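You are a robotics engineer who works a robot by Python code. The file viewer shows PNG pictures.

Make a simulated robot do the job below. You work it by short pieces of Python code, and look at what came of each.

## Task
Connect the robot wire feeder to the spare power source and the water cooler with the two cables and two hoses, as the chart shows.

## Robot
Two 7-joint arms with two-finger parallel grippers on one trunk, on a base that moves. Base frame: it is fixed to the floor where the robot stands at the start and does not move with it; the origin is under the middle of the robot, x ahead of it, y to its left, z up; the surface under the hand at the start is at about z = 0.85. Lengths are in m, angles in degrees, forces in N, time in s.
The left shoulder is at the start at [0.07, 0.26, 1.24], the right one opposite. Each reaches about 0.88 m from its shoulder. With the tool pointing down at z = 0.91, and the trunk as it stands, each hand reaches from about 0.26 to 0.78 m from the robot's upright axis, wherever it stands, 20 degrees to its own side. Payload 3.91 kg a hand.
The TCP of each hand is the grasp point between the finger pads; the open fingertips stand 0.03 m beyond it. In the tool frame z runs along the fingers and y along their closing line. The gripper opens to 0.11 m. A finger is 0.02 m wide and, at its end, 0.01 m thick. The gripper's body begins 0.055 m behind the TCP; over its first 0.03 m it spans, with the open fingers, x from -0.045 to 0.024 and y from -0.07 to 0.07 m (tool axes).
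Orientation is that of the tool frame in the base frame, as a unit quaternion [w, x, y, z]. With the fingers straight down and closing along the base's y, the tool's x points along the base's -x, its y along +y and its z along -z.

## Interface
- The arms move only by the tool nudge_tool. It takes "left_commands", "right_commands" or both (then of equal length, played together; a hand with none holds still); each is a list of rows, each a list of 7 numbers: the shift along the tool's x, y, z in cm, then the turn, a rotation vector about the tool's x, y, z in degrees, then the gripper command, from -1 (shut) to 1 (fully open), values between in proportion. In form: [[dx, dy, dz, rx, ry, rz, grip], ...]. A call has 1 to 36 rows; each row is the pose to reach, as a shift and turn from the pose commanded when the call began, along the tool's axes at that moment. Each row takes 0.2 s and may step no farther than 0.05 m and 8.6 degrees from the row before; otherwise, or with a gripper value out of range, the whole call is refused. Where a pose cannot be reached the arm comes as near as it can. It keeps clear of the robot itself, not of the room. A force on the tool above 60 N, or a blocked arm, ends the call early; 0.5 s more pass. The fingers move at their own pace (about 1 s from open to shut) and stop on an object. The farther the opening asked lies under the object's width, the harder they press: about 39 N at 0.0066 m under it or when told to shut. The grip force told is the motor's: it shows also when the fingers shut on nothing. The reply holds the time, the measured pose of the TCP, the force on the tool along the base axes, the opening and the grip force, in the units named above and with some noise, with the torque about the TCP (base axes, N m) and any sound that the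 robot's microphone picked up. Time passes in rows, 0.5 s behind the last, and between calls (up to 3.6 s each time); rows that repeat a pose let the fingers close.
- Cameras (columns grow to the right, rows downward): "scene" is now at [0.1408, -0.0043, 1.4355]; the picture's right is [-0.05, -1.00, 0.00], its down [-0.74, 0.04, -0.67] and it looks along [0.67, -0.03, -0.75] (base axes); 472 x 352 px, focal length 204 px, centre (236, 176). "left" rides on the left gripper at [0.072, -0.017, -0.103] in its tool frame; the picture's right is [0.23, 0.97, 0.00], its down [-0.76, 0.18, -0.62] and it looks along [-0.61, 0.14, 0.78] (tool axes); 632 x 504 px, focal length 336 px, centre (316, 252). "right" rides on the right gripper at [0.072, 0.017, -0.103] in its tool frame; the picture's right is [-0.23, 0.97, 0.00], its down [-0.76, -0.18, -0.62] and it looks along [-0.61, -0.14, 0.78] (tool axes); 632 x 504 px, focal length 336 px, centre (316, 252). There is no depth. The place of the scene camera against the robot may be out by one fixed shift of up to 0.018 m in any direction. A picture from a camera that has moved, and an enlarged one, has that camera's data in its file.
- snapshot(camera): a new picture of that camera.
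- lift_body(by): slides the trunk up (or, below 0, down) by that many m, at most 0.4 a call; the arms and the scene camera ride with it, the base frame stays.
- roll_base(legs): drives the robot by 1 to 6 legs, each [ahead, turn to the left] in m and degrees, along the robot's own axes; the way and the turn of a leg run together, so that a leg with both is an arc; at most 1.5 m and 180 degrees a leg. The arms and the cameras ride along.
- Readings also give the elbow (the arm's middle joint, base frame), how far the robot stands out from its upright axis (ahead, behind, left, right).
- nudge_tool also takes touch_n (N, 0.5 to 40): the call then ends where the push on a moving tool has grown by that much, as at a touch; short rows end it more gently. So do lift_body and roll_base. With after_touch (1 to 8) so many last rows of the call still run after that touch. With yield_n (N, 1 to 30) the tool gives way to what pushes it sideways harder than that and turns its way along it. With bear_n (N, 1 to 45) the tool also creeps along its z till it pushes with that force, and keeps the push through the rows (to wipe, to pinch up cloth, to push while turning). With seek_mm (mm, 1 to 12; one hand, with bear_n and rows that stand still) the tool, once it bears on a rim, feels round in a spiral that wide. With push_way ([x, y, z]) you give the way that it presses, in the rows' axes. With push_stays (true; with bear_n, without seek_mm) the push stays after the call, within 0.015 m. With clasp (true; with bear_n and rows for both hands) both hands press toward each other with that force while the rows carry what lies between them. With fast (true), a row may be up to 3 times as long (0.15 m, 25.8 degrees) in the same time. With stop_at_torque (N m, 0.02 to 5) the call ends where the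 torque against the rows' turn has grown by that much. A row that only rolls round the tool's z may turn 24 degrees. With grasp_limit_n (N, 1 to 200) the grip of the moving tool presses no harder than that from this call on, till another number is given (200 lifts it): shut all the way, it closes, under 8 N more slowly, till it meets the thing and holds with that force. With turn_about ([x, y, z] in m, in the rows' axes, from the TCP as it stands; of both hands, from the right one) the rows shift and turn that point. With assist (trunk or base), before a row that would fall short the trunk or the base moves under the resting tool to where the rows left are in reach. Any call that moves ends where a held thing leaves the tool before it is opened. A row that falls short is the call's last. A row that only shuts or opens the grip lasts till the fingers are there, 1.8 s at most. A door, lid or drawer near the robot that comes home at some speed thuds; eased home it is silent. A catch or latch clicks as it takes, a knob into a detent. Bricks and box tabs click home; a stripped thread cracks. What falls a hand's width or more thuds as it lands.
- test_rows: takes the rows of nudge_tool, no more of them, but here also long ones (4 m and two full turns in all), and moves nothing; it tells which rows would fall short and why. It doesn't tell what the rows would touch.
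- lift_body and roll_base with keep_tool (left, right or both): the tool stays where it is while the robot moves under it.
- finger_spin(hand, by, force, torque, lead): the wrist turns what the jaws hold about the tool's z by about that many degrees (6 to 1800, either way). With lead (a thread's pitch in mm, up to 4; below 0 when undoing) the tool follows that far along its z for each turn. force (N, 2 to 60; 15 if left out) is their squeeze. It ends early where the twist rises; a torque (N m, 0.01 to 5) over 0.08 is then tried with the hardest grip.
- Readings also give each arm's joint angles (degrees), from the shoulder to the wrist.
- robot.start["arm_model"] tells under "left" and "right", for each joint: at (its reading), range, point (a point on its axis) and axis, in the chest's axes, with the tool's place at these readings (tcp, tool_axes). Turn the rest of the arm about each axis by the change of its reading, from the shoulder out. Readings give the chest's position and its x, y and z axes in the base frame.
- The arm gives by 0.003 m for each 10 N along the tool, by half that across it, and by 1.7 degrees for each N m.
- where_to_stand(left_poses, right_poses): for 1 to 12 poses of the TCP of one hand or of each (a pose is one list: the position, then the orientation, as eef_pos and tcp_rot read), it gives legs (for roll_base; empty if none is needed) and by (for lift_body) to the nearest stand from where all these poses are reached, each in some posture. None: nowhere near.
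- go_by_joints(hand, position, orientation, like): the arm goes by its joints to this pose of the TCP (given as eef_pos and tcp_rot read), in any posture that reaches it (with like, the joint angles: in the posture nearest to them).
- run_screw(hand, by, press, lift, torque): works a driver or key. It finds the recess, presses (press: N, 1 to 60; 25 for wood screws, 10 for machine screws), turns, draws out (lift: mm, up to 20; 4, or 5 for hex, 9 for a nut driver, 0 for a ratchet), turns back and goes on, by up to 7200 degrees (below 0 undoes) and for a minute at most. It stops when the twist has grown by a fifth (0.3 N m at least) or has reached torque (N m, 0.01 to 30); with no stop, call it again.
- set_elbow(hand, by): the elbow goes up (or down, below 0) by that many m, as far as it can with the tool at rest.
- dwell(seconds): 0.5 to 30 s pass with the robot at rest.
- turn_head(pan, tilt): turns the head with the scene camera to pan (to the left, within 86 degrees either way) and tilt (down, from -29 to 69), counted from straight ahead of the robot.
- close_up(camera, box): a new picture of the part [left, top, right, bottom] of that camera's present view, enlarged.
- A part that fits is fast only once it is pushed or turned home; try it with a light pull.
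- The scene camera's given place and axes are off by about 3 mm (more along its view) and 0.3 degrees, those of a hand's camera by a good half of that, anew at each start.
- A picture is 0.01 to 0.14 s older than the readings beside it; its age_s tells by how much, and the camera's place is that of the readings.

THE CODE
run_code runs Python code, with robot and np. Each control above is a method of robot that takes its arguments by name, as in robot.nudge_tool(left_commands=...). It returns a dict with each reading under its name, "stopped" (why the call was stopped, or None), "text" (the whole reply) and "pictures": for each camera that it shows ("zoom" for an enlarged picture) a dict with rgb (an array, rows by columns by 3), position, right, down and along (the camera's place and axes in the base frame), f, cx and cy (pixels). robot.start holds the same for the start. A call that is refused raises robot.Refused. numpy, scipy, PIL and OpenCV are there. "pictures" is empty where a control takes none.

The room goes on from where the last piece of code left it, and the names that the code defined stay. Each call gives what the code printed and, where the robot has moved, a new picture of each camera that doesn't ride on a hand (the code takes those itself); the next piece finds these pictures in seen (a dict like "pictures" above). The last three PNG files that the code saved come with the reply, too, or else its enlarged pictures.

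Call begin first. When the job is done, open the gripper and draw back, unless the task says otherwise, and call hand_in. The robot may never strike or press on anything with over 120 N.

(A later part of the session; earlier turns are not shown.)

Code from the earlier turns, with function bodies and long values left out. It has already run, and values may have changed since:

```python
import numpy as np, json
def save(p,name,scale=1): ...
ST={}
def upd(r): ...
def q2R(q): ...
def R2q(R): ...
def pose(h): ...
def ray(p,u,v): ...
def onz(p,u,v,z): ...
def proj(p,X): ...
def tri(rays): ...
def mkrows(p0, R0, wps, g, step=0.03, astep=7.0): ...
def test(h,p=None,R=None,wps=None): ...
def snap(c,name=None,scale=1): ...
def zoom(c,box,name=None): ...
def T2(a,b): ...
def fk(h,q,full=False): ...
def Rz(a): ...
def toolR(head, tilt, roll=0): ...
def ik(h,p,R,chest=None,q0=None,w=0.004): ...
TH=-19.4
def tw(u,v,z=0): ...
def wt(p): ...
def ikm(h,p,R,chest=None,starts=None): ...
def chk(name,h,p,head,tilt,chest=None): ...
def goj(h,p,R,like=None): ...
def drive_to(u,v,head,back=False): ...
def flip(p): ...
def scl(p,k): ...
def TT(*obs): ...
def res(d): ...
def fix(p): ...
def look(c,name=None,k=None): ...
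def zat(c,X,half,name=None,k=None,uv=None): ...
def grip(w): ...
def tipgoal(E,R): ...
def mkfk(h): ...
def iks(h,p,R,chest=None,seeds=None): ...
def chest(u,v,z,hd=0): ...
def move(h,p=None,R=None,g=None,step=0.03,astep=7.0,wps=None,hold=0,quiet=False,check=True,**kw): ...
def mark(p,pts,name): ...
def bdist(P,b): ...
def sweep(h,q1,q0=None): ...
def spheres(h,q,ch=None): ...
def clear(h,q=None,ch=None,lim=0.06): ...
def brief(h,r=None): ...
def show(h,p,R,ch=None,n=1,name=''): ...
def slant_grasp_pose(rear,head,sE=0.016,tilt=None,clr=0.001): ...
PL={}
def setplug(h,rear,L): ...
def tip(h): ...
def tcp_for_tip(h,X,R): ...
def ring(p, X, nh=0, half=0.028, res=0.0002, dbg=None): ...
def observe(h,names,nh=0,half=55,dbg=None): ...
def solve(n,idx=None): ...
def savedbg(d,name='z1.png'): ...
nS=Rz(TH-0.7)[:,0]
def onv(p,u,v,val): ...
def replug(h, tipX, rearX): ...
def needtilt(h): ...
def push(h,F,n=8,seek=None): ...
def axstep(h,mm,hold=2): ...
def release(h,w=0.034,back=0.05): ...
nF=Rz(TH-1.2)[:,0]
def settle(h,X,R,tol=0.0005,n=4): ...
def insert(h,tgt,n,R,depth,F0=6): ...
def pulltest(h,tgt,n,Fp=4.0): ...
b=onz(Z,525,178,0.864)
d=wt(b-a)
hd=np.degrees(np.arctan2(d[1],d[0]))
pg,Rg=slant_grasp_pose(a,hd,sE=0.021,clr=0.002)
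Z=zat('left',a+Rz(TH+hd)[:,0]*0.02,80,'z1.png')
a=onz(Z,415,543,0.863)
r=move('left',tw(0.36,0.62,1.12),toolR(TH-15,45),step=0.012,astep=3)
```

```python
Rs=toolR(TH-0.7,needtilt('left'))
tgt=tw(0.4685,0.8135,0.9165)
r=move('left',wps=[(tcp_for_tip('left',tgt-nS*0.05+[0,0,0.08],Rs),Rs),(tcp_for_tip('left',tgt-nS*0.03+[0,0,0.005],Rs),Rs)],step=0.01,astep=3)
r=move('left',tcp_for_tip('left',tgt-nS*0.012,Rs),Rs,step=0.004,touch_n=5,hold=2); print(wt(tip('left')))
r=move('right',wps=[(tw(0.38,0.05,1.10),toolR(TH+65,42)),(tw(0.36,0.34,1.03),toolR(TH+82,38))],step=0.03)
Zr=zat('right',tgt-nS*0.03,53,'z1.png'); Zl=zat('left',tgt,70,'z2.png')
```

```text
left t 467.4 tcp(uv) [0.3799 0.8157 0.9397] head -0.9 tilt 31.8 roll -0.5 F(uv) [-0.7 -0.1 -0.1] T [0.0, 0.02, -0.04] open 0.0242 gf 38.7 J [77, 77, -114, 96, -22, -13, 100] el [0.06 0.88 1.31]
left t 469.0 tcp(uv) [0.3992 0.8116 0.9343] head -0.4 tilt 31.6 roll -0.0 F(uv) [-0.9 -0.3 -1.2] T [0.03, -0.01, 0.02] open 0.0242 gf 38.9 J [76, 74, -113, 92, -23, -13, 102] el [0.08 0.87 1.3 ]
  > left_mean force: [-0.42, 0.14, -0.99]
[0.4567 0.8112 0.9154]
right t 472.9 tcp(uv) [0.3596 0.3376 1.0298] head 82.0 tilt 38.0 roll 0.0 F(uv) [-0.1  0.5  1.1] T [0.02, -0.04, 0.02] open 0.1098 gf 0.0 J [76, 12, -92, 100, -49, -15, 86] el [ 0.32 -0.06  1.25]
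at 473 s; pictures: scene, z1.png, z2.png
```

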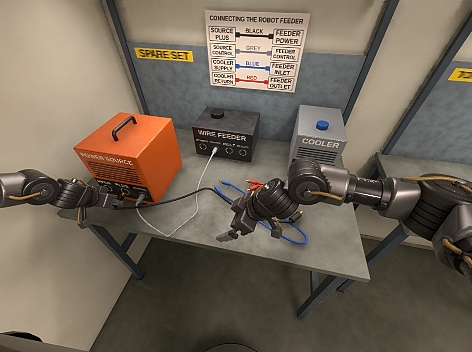

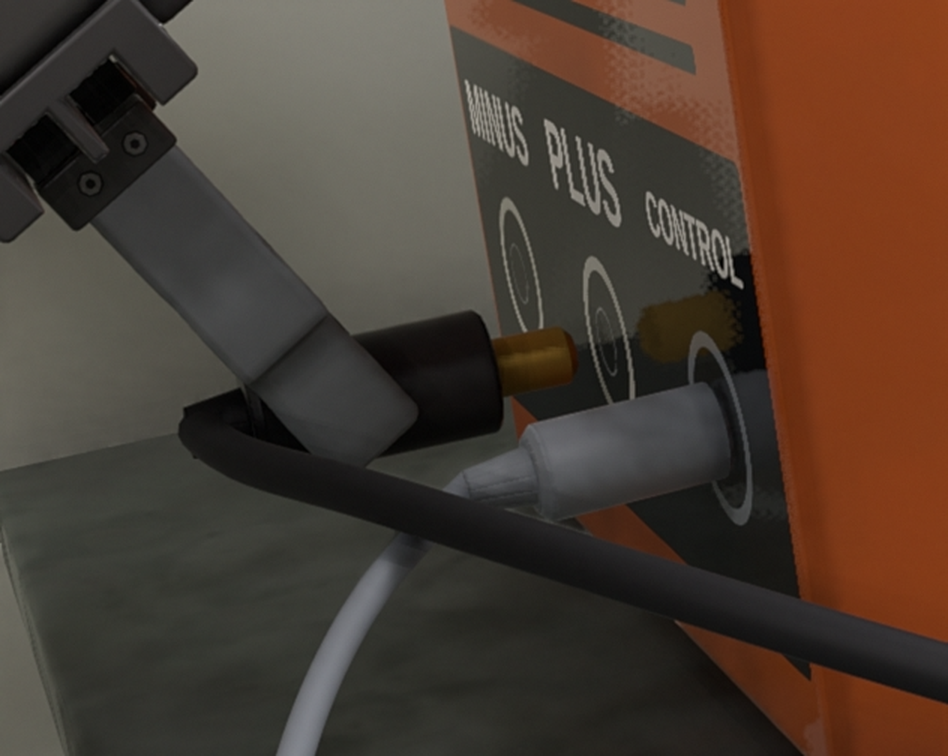

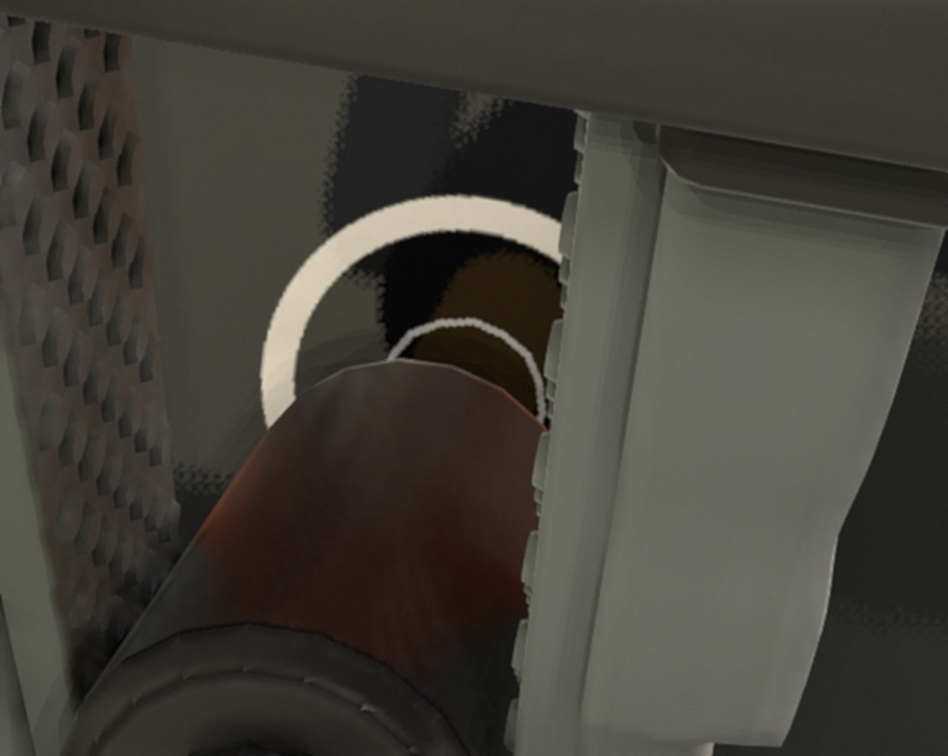

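```python
vv=wt(tip('left'))[1]
for n,uv in(('tip',(573,354)),('front',(487,371)),('swivel',(187,432))): print(n,wt(onv(Zr,*uv,vv)))
sx=onv(Zr,608,341,0.8135); print('socket',wt(sx)); print(wt(tip('left')))
replug('left',onv(Zr,573,354,vv),onv(Zr,187,432,vv)); tgt=sx
Rs=toolR(TH-0.7,needtilt('left'))
settle('left',tgt-nS*0.004,Rs,tol=0.001,n=3)
r=insert('left',tgt,nS,Rs,0.018)
Zr=zat('right',tgt-nS*0.03,53,'z1.png')
```

```text
tip [0.4597 0.8106 0.9173]
front [0.4413 0.8106 0.9177]
swivel [0.3794 0.8106 0.9186]
socket [0.4682 0.8135 0.9177]
[0.4565 0.8106 0.9158]
{'tip': array([-0.0426,  0.    ,  0.0466]), 'rear': array([0.0252, 0.    , 0.0035]), 'ax': array([-0.8435,  0.    ,  0.5371])} tilt needed 32.4869549926313
settled 2 [0.9 0.3 1.8]
left t 478.3 tcp(uv) [0.4102 0.8132 0.9343] head -0.6 tilt 32.6 roll -0.3 F(uv) [-0.6 -0.2 -1.3] T [0.01, 0.03, 0.04] open 0.0242 gf 39.0 J [74, 73, -110, 90, -22, -12, 101] el [0.08 0.86 1.3 ]
  STOPPED: stopped in row 11 (left hand): the force on the tool changed by as much as was asked; the commanded pose now lies on the row's line, as far along as the tool got
  clear {'source': ('block', 0.051)}
tip-tgt [ 2.9 -1.   0.3]
at 478 s; pictures: scene, z1.png
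```

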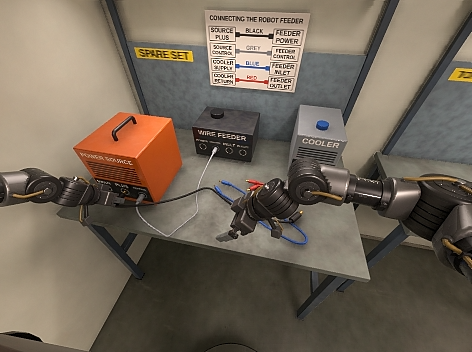

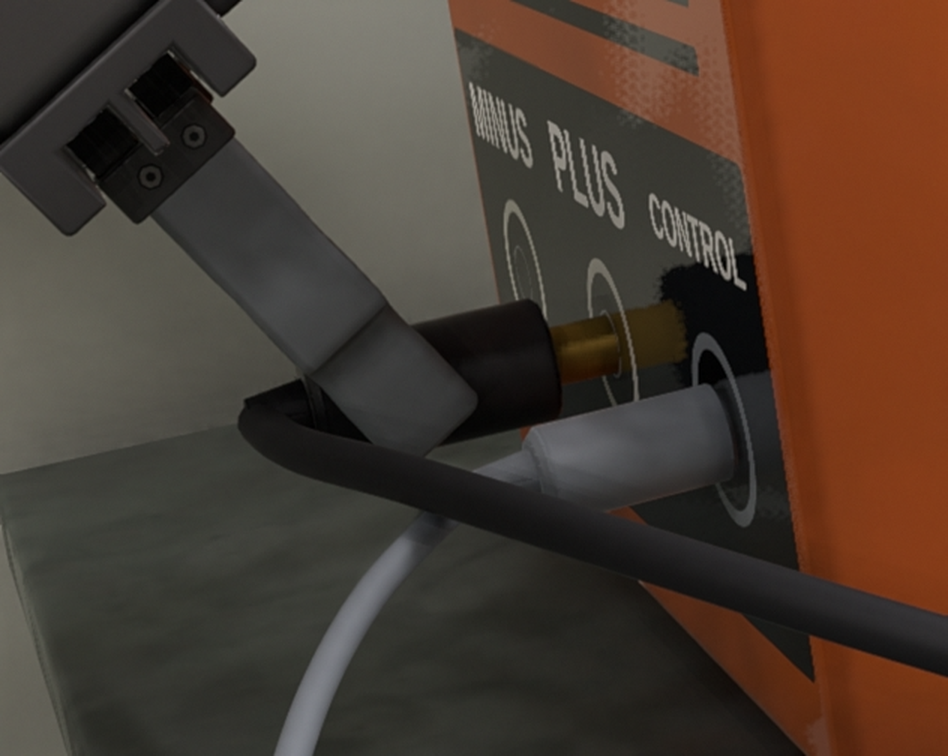

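```python
r=push('left',20,n=10); print(np.round(wt(tip('left')-tgt)*1000,1))
Zr=zat('right',tgt-nS*0.03,53,'z1.png')
```

```text
left t 480.4 tcp(uv) [0.4213 0.8146 0.9353] head -0.9 tilt 31.6 roll -0.4 F(uv) [-18.1  -4.3   1.2] T [0.01, 0.35, -0.25] open 0.0242 gf 38.6 J [75, 71, -110, 87, -25, -10, 101] el [0.09 0.86 1.3 ]
  > left_mean force: [-11.89, 0.56, -0.08]
  clear {'source': ('block', 0.038)}
[13.8 -0.   0.2]
at 480 s; pictures: scene, z1.png
```

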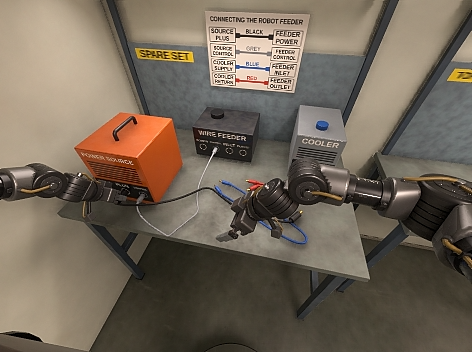

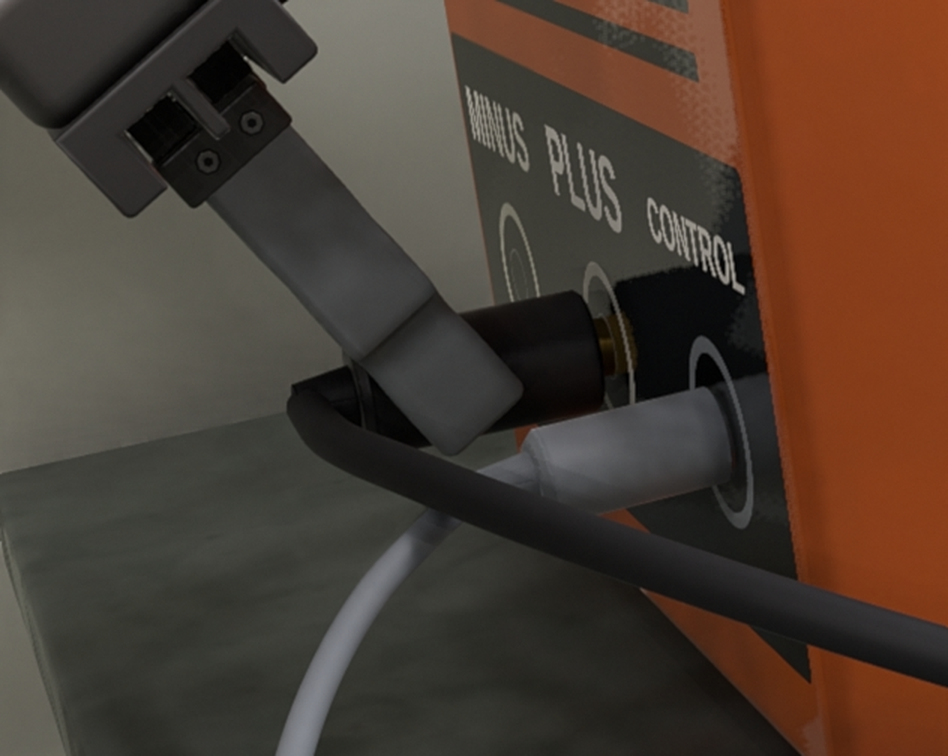

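```python
r=push('left',28,n=10); print(np.round(wt(tip('left')-tgt)*1000,1))
Zr=zat('right',tgt-nS*0.03,53,'z1.png')
```

```text
left t 482.7 tcp(uv) [0.4237 0.8139 0.9357] head -0.8 tilt 31.5 roll -0.4 F(uv) [-28.5  -4.2  -0.4] T [-0.08, 0.27, -0.19] open 0.0242 gf 39.2 J [74, 70, -109, 86, -25, -9, 101] el [0.1  0.86 1.29]
  > left_mean force: [-25.21, 3.08, 1.03]
  > heard: snap
  clear {'source': ('block', 0.035)}
[16.2 -0.6  0.6]
at 483 s; pictures: scene, z1.png
```

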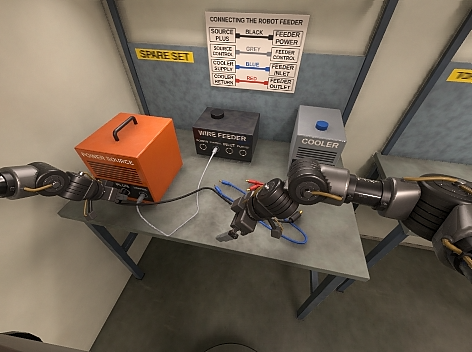

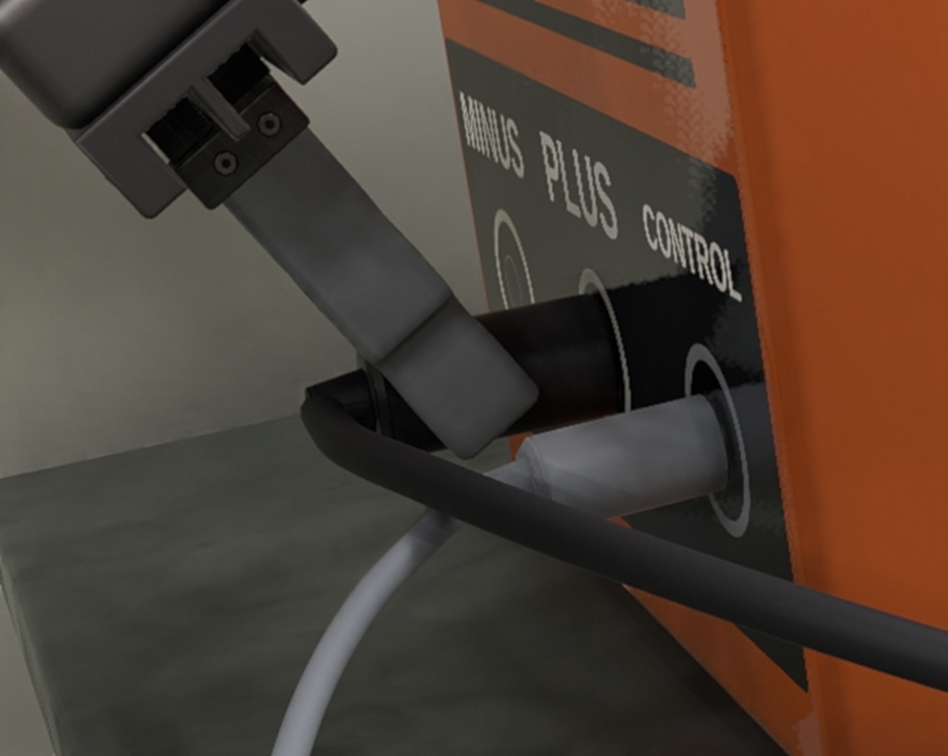

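```python
ok=pulltest('left',tgt,nS,5); print(ok)
if ok:
    r=release('left',w=0.042,back=0.06)
Zr=zat('right',tgt-nS*0.03,53,'z1.png')
r=move('right',tw(0.40,-0.05,1.12),toolR(TH+55,42),step=0.03)
s=look('scene','s.png')
```

```text
pull -22.5 F [-22.6  -3.7   1.9] depth 16.2 []
  pull -16.5 F [-16.5  -3.6   2.5] depth 16.2 []
  pull -9.5 F [-9.5 -3.8 -0.4] depth 16.2 []
  pull -2.3 F [-2.4 -1.8 -1.4] depth 17.9 []
  pull 2.9 F [ 2.9 -1.1 -1. ] depth 17.9 []
  pull 6.5 F [ 6.5 -1.7 -2.1] depth 17.9 []
  relaxed 1.3
True
left t 488.7 tcp(uv) [0.423  0.8142 0.9345] head -0.3 tilt 32.7 roll -0.4 F(uv) [-0.2 -0.8 -0.1] T [0.02, 0.02, 0.01] open 0.0421 gf 0.0 J [74, 72, -108, 88, -24, -11, 101] el [0.09 0.86 1.29]
  > left_mean force: [0.08, -0.86, -0.57]
  clear {'source': ('block', 0.037)}
left t 491.5 tcp(uv) [0.3918 0.8157 0.9845] head -0.3 tilt 32.7 roll -0.4 F(uv) [ 0.5 -0.   0.6] T [-0.02, -0.02, -0.01] open 0.0421 gf 0.0 J [78, 80, -105, 98, -32, -14, 101] el [0.05 0.88 1.31]
right t 494.8 tcp(uv) [ 0.3995 -0.0497  1.1203] head 55.3 tilt 42.1 roll -0.1 F(uv) [ 0.8  0.8 -0.2] T [-0.01, 0.01, -0.01] open 0.1098 gf 0.1 J [79, 69, -81, 118, -48, 0, 83] el [ 0.12 -0.35  1.32]
at 495 s; pictures: scene, z1.png, s.png
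```

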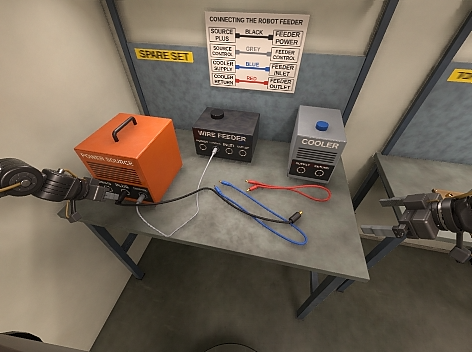

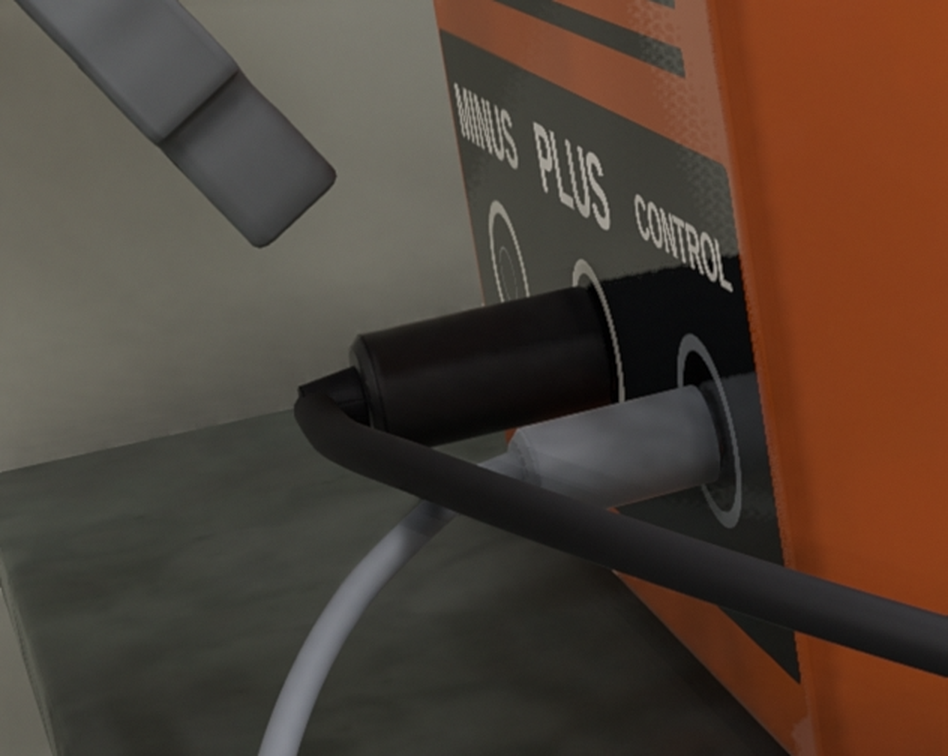

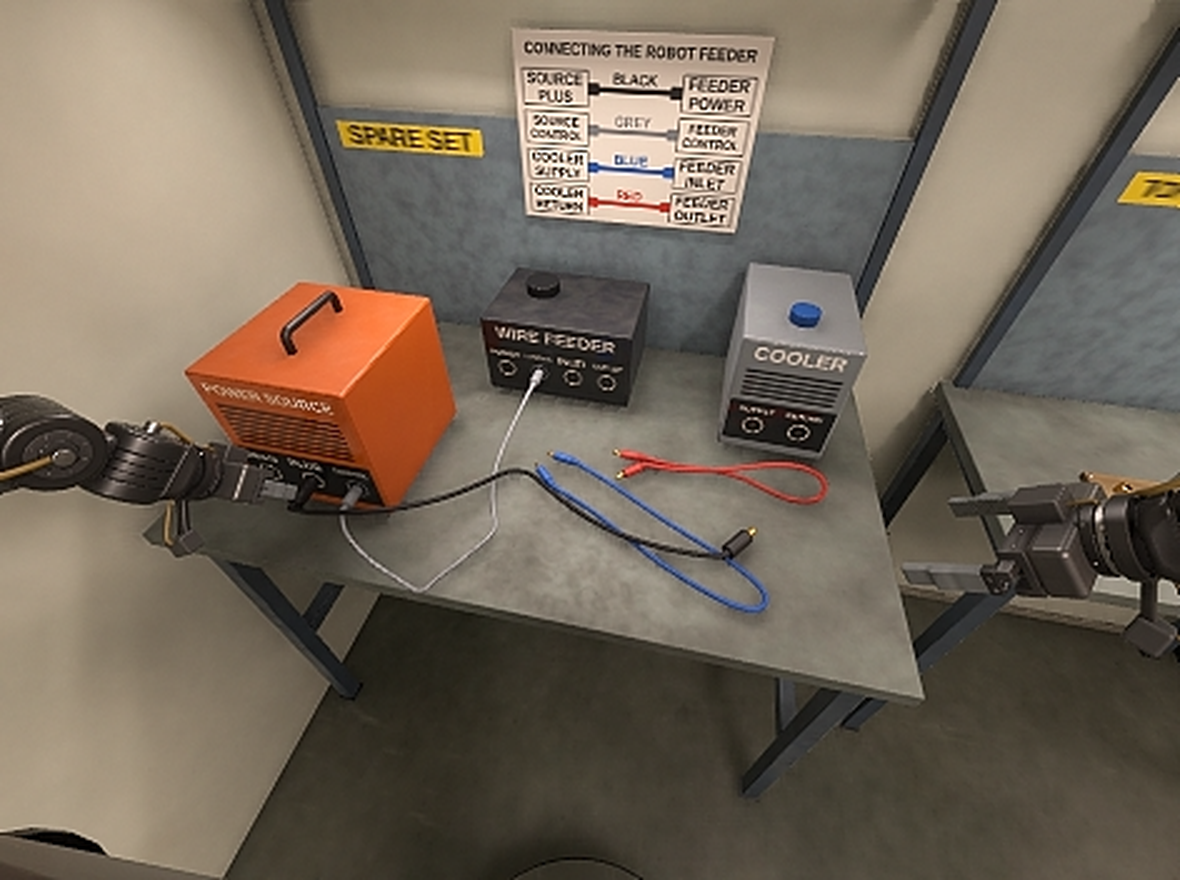

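```python
r=move('left',wps=[(tw(0.36,0.78,1.06),toolR(TH-5,38)),(tw(0.40,0.45,1.08),toolR(TH-20,38))],step=0.03)
s=zat('scene',tw(0.5,0.12,0.86),40,'s.png')
```

```text
left t 498.4 tcp(uv) [0.3978 0.4502 1.0786] head -20.0 tilt 38.0 roll 0.4 F(uv) [-1.   0.7 -1.2] T [0.07, 0.02, 0.0] open 0.0421 gf 0.1 J [91, 42, -103, 129, -61, -42, 148] el [0.25 0.74 1.35]
at 498 s; pictures: scene, s.png
```

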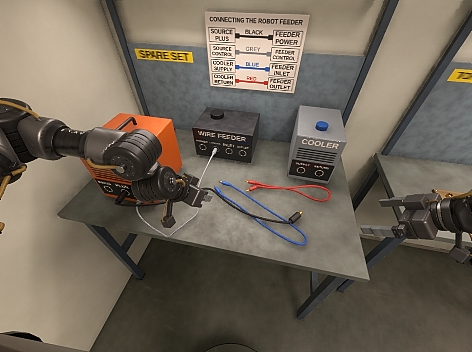

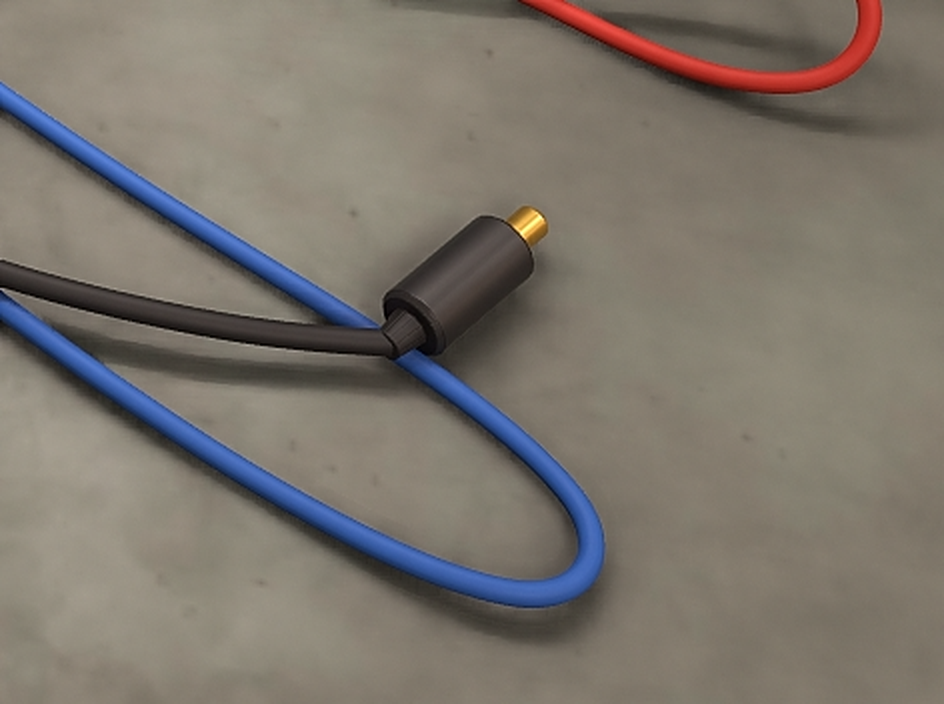

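```python
a=onz(s,412,322,0.864);b=onz(s,508,243,0.863); d=wt(b-a); hd=np.degrees(np.arctan2(d[1],d[0])); print(wt(a),wt(b),hd)
pg,Rg=slant_grasp_pose(a,hd,sE=0.022,clr=0.002)
for hh in(-20,-30):
  for dz in(0,0.12):
    for m,q,el in iks('left',pg+[0,0,dz],Rg,chest(-0.11,0.25,ST['chest position'][2],hh),seeds=[[75,21,-107,98,-41,-38,122]]): print(hh,np.round(q),np.round(wt(el),2))
r=upd(robot.roll_base(legs=[[0,-25]])); r=upd(robot.turn_head(pan=30,tilt=45))
r=move('left',wps=[(pg+[0,0,0.13],Rg),(pg+[0,0,0.04],Rg)],g=grip(0.044),step=0.02)
Z=zat('left',a+Rz(TH+hd)[:,0]*0.02,80,'z1.png')
```

```text
[0.5051 0.1404 0.864 ] [0.5445 0.1091 0.863 ] -38.41848963735869
-20 [  70.   19. -107.   79.  -35.  -33.  120.] [0.4  0.44 1.22]
-20 [  82.   22. -101.   93.  -54.  -32.  134.] [0.42 0.45 1.29]
-30 [  70.   32. -108.   91.  -34.  -39.  125.] [0.44 0.44 1.23]
-30 [  82.   36. -102.  104.  -56.  -37.  141.] [0.46 0.45 1.3 ]
left t 504.9 tcp(uv) [0.5102 0.1364 0.9225] head -38.6 tilt 32.0 roll 0.1 F(uv) [-0.5  0.8 -0.3] T [-0.01, 0.03, 0.03] open 0.044 gf 0.1 J [74, 27, -106, 90, -41, -36, 127] el [0.42 0.45 1.25]
at 505 s; pictures: scene, z1.png
```

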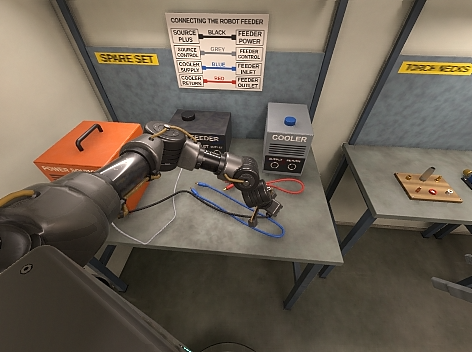

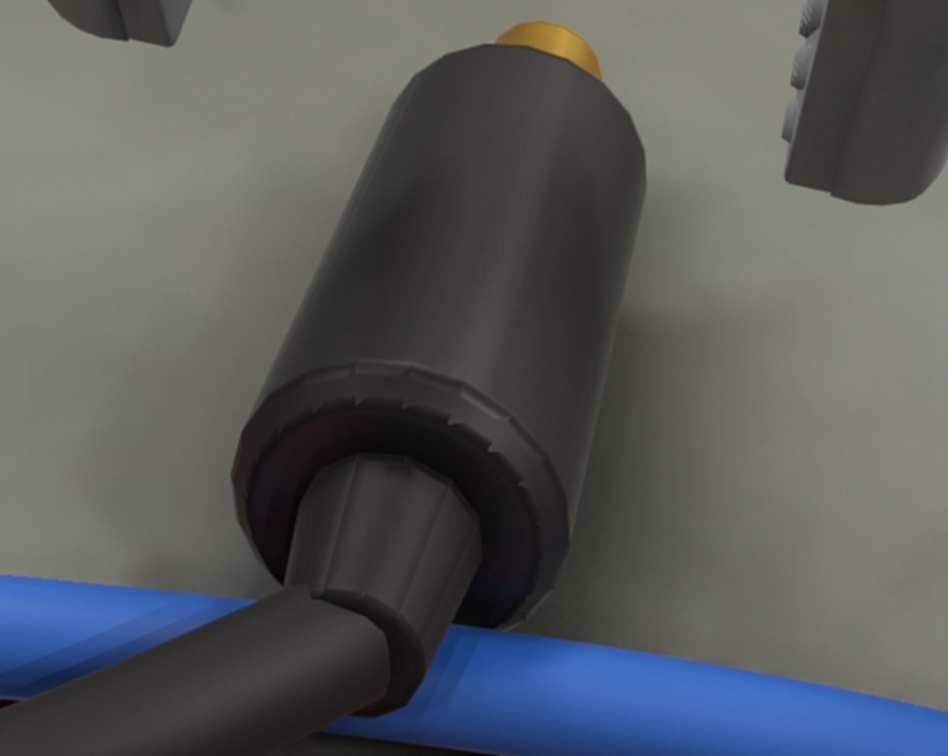

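```python
a=onz(Z,400,508,0.864);b=onz(Z,514,165,0.864); d=wt(b-a); hd=np.degrees(np.arctan2(d[1],d[0])); print(wt(a),wt(b),np.linalg.norm(d),hd)
pg,Rg=slant_grasp_pose(a,hd,sE=0.022,clr=0.002)
r=move('left',pg+[0,0,0.012],Rg,step=0.008,quiet=True)
r=move('left',pg,Rg,step=0.003,touch_n=3)
r=move('left',g=-1,grasp_limit_n=200,hold=2)
Z=zat('left',a+Rz(TH+hd)[:,0]*0.02,80,'z1.png')
```

```text
[0.51   0.1391 0.864 ] [0.5461 0.1111 0.864 ] 0.04571859435016859 -37.838726231410845
left t 507.6 tcp(uv) [0.514  0.1335 0.8817] head -37.5 tilt 32.3 roll -0.3 F(uv) [0.2 0.2 1.3] T [-0.01, -0.01, 0.02] open 0.044 gf 0.1 J [70, 25, -108, 83, -34, -35, 123] el [0.42 0.44 1.23]
left t 508.7 tcp(uv) [0.514  0.1337 0.8815] head -37.6 tilt 32.3 roll -0.3 F(uv) [ 0.9 -0.   0.9] T [-0.01, -0.04, -0.03] open 0.0246 gf 39.2 J [70, 25, -108, 83, -34, -35, 123] el [0.42 0.44 1.23]
  > left_mean force: [-0.12, 0.05, 0.42]
at 509 s; pictures: scene, z1.png
```

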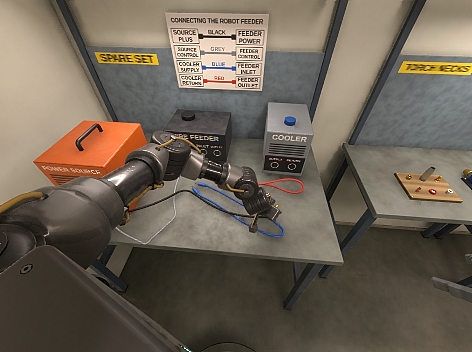

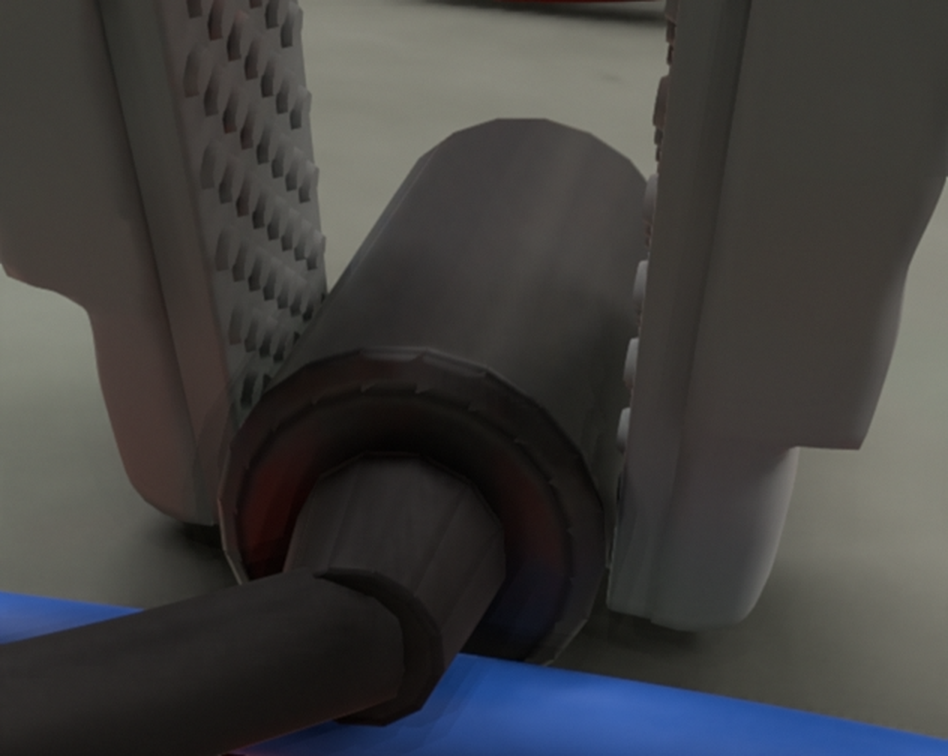

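```python
a=onz(Z,413,522,0.8635); setplug('left',a,0.068); print(PL['left'])
r=move('left',wps=[(tw(0.515,0.135,0.92),Rg),(tw(0.55,0.18,1.15),toolR(TH-36,42))],step=0.012,astep=3)
s=look('scene','s1.png')
r=upd(robot.roll_base(legs=[[0,25]])); brief('left',r); r=upd(robot.turn_head(pan=12,tilt=45))
s=look('scene','s.png')
```

```text
{'rear': array([0.0154, 0.    , 0.0115]), 'ax': array([-0.8456,  0.    ,  0.5338]), 'tip': array([-0.0421,  0.    ,  0.0478])}
left t 514.0 tcp(uv) [0.5506 0.1797 1.1532] head -36.2 tilt 41.6 roll 0.1 F(uv) [-0.4  0.3 -1.4] T [0.03, 0.01, 0.04] open 0.0246 gf 38.4 J [98, 39, -97, 109, -62, -30, 143] el [0.43 0.52 1.38]
left t 516.3 tcp(uv) [0.5171 0.4672 1.1513] head -10.9 tilt 41.6 roll 0.2 F(uv) [0.3 0.1 0.4] T [0.02, 0.03, 0.05] open 0.0246 gf 39.5 J [97, 39, -97, 109, -62, -30, 143] el [0.27 0.72 1.38]
at 518 s; pictures: scene, s1.png, s.png
```

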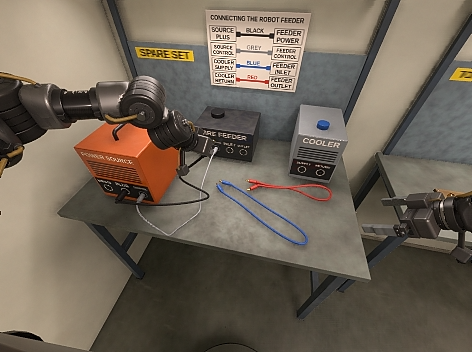

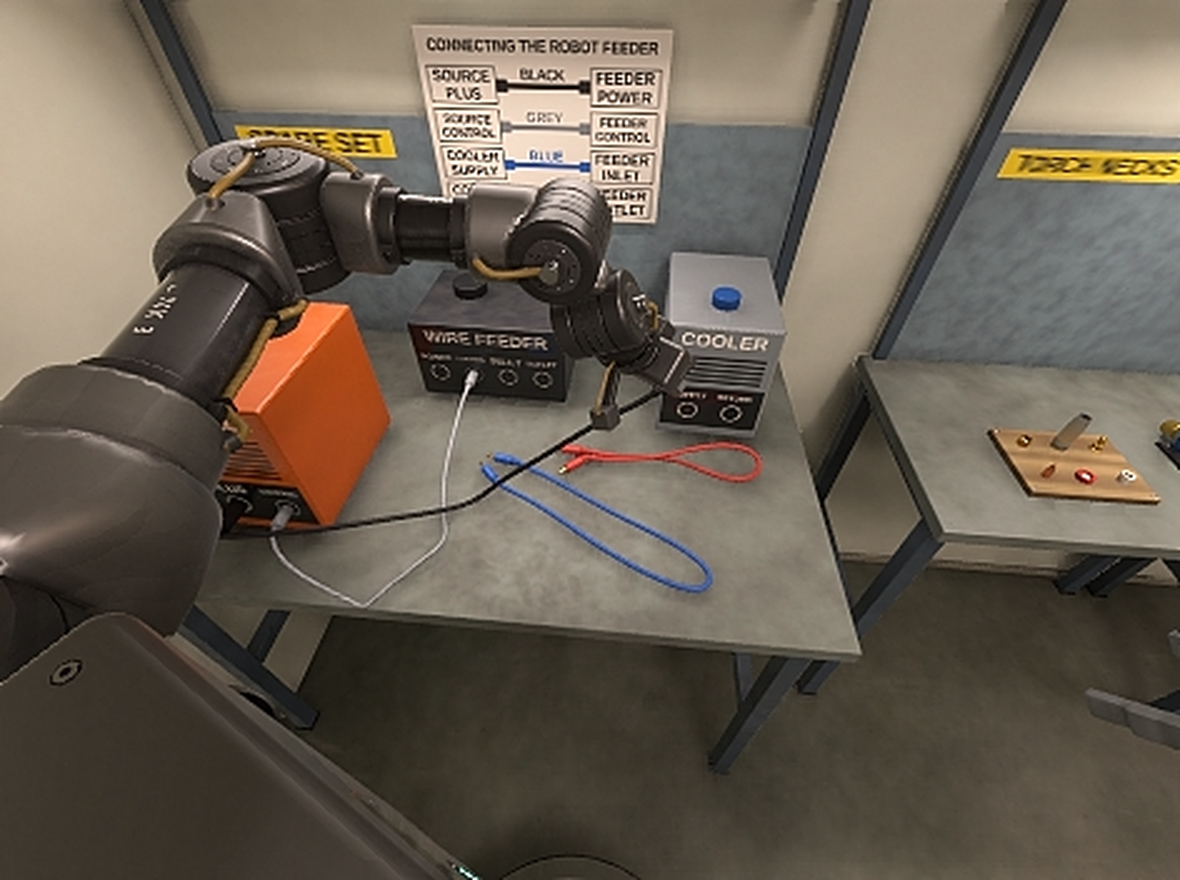

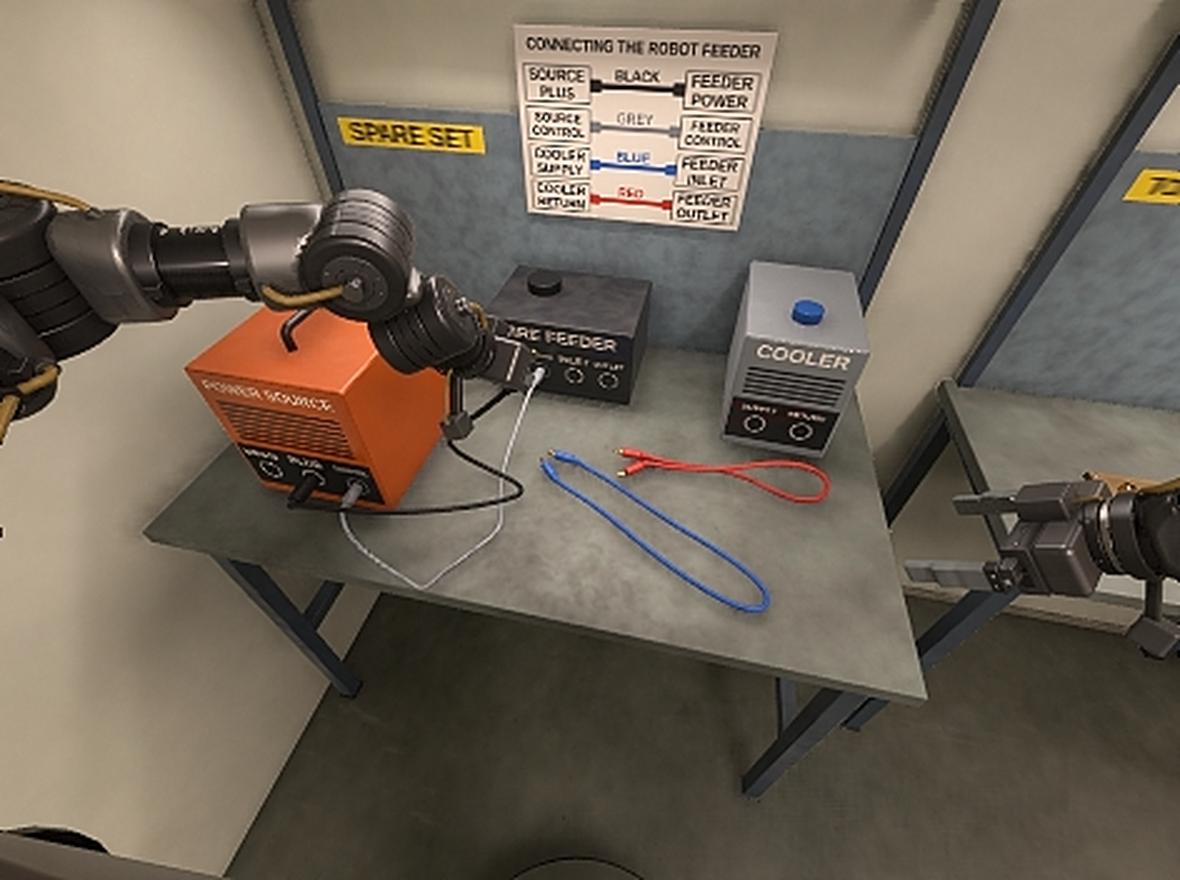

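```python
r=upd(robot.roll_base(legs=[[0.16,0]])); brief('left',r); r=upd(robot.turn_head(pan=5,tilt=45))
tgt=tw(0.8250,0.6030,0.9172)
for roll in(0,12,20):
    Rs=toolR(TH-1.2,needtilt('left'),roll)
    for back in(0.05,-0.018):
        for m,q,el in iks('left',tcp_for_tip('left',tgt-nF*back,Rs),Rs,seeds=[[80,32,-104,70,-42,-21,123]]): print(roll,back,np.round(q),np.round(wt(el),2),clear('left',q,None,0.1))
s=look('scene','s.png')
```

```text
left t 519.7 tcp(uv) [0.6752 0.4683 1.1511] head -10.9 tilt 41.6 roll 0.2 F(uv) [-0.1  0.6 -0.1] T [0.0, 0.01, -0.01] open 0.0246 gf 39.0 J [97, 39, -97, 109, -62, -30, 143] el [0.42 0.73 1.38]
0 0.05 [  77.   41. -106.   78.  -36.  -22.  119.] [0.41 0.74 1.27] {'source': ('bodyL', -0.008), 'feeder': ('block', 0.093), 'handle': ('fore1', 0.074)}
0 -0.018 [  77.   31. -106.   56.  -36.  -11.  114.] [0.44 0.68 1.26] {'source': ('bodyL', -0.007), 'feeder': ('block', 0.025), 'handle': ('fore1', 0.096)}
12 0.05 [  79.   36. -109.   79.  -43.  -32.  121.] [0.43 0.71 1.27] {'source': ('bodyL', 0.012), 'feeder': ('block', 0.094), 'handle': ('fore1', 0.095)}
12 -0.018 [  79.   27. -110.   57.  -40.  -21.  114.] [0.45 0.66 1.26] {'source': ('bodyL', 0.013), 'feeder': ('block', 0.026)}
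20 0.05 [  80.   32. -111.   77.  -49.  -38.  124.] [0.44 0.69 1.27] {'source': ('bodyL', 0.025), 'feeder': ('block', 0.094), 'table': ('bodyR', 0.1)}
20 -0.018 [  79.   23. -112.   55.  -44.  -27.  115.] [0.46 0.64 1.26] {'source': ('bodyL', 0.027), 'feeder': ('block', 0.026), 'table': ('bodyR', 0.1)}
at 521 s; pictures: scene, s.png
```

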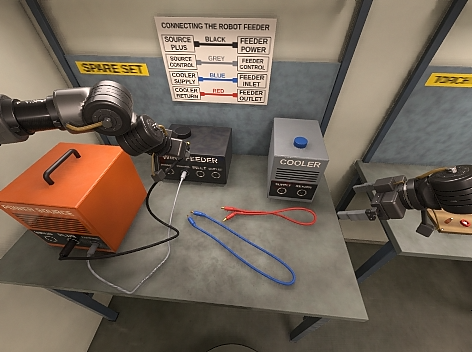

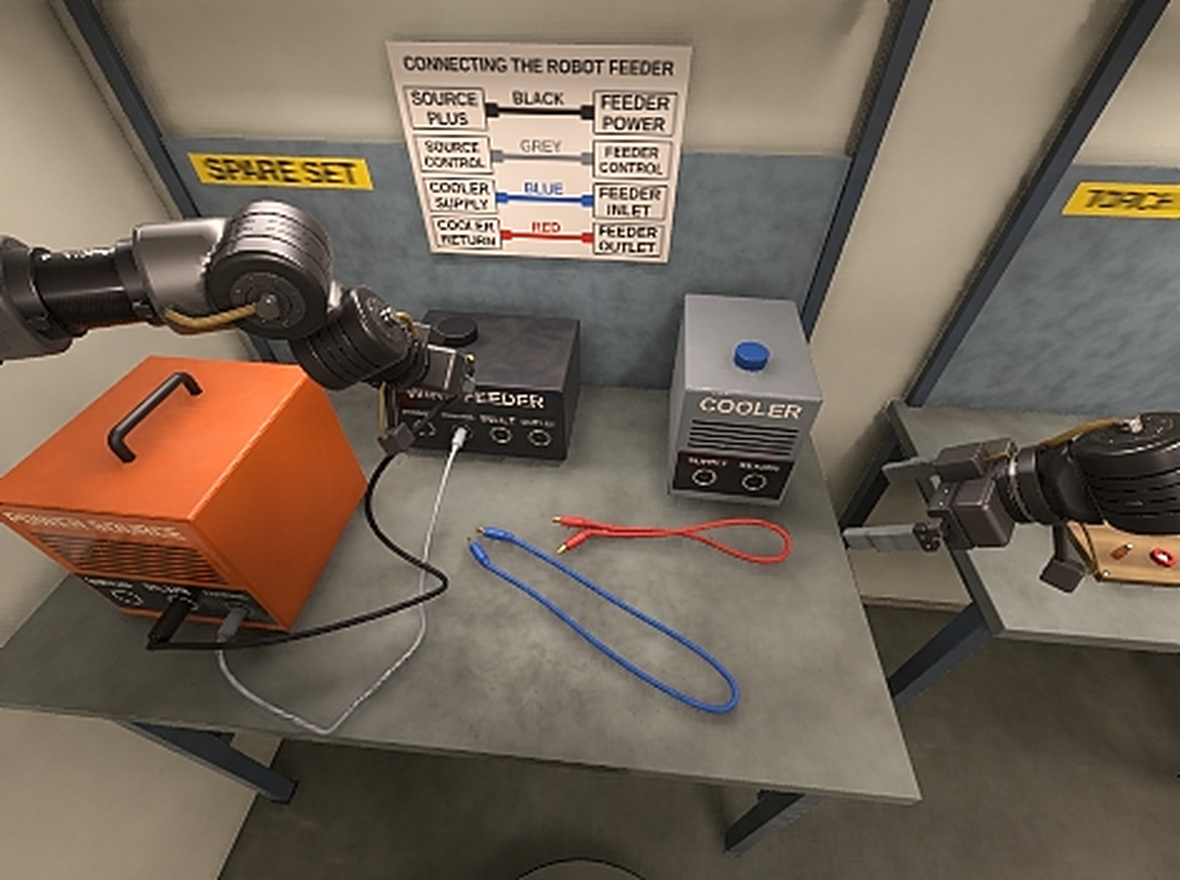

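```python
ROLL=20
Rs=toolR(TH-1.2,needtilt('left'),ROLL)
r=move('left',wps=[(tcp_for_tip('left',tgt-nF*0.04+tw(0,-0.05,0.12),Rs),Rs),(tcp_for_tip('left',tgt-nF*0.035+tw(0,-0.01,0.04),Rs),Rs)],step=0.01,astep=3,touch_n=8)
s=zat('scene',tw(0.62,0.58,0.92),80,'s.png');L3=look('left','l.png')
```

```text
left t 530.5 tcp(uv) [0.7285 0.589  0.9721] head -1.2 tilt 34.1 roll 20.0 F(uv) [-0.6  1.1 -1.5] T [0.02, 0.01, -0.01] open 0.0246 gf 38.7 J [84, 31, -111, 78, -54, -36, 126] el [0.45 0.68 1.3 ]
  clear {'source': ('bodyL', 0.035)}
at 530 s; pictures: scene, s.png, l.png
```

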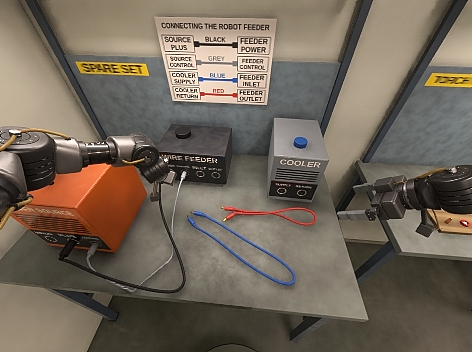

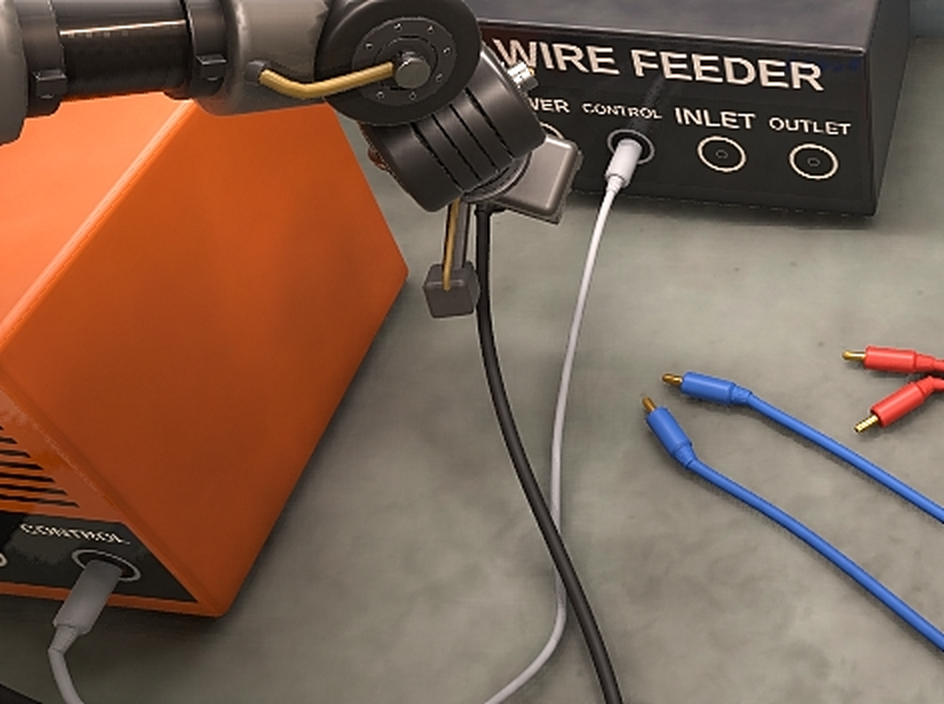

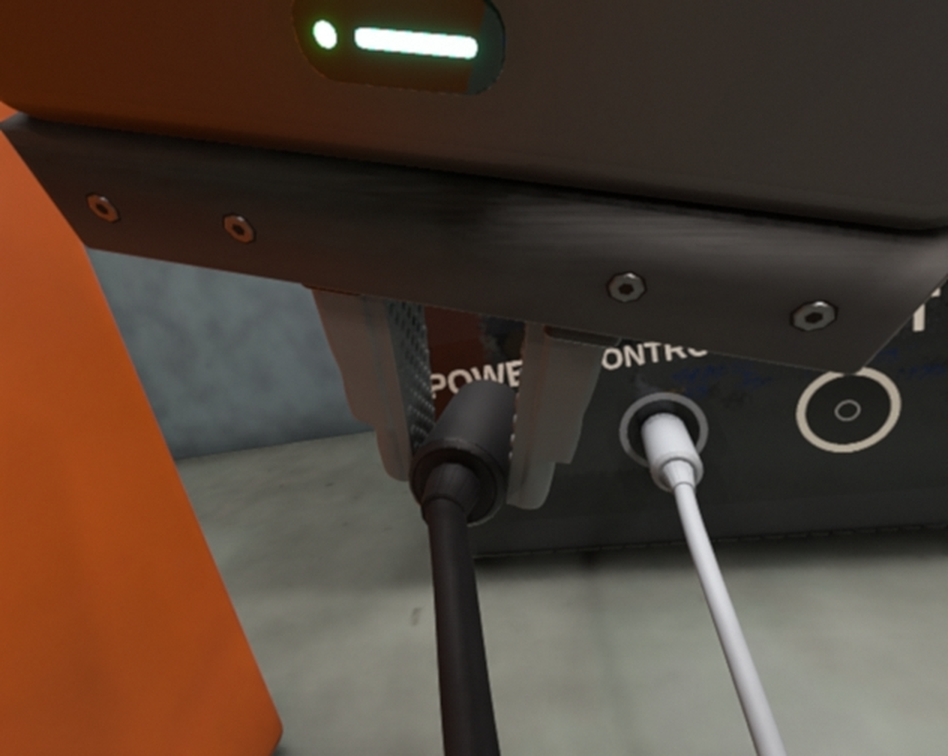

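```python
r=move('left',tcp_for_tip('left',tgt-nF*0.012,Rs),Rs,step=0.005,touch_n=5,hold=2); print(wt(tip('left')))
r=move('right',wps=[(tw(0.60,0.10,1.10),toolR(TH+62,42)),(tw(0.67,0.28,1.0),toolR(TH+68,42))],step=0.03)
Zr=zat('right',tgt-nF*0.03,53,'z1.png'); Zl=zat('left',tgt,70,'z2.png')
```

```text
left t 533.0 tcp(uv) [0.7524 0.5979 0.9351] head -1.2 tilt 34.1 roll 20.0 F(uv) [-0.5  0.2 -1.4] T [-0.03, 0.0, 0.02] open 0.0246 gf 38.9 J [80, 28, -112, 67, -46, -32, 119] el [0.45 0.67 1.27]
  > left_mean force: [0.02, -0.26, -0.87]
  clear {'source': ('bodyL', 0.026), 'feeder': ('block', 0.057)}
[0.8137 0.6027 0.9184]
right t 536.3 tcp(uv) [0.6704 0.2819 0.9994] head 67.8 tilt 41.9 roll 0.2 F(uv) [ 0.1  0.8 -0.8] T [0.0, 0.01, -0.03] open 0.1098 gf 0.1 J [73, 15, -89, 76, -41, -6, 74] el [ 0.47 -0.08  1.24]
  clear {'cooler': ('bodyR', 0.04)}
at 536 s; pictures: scene, z1.png, z2.png
```

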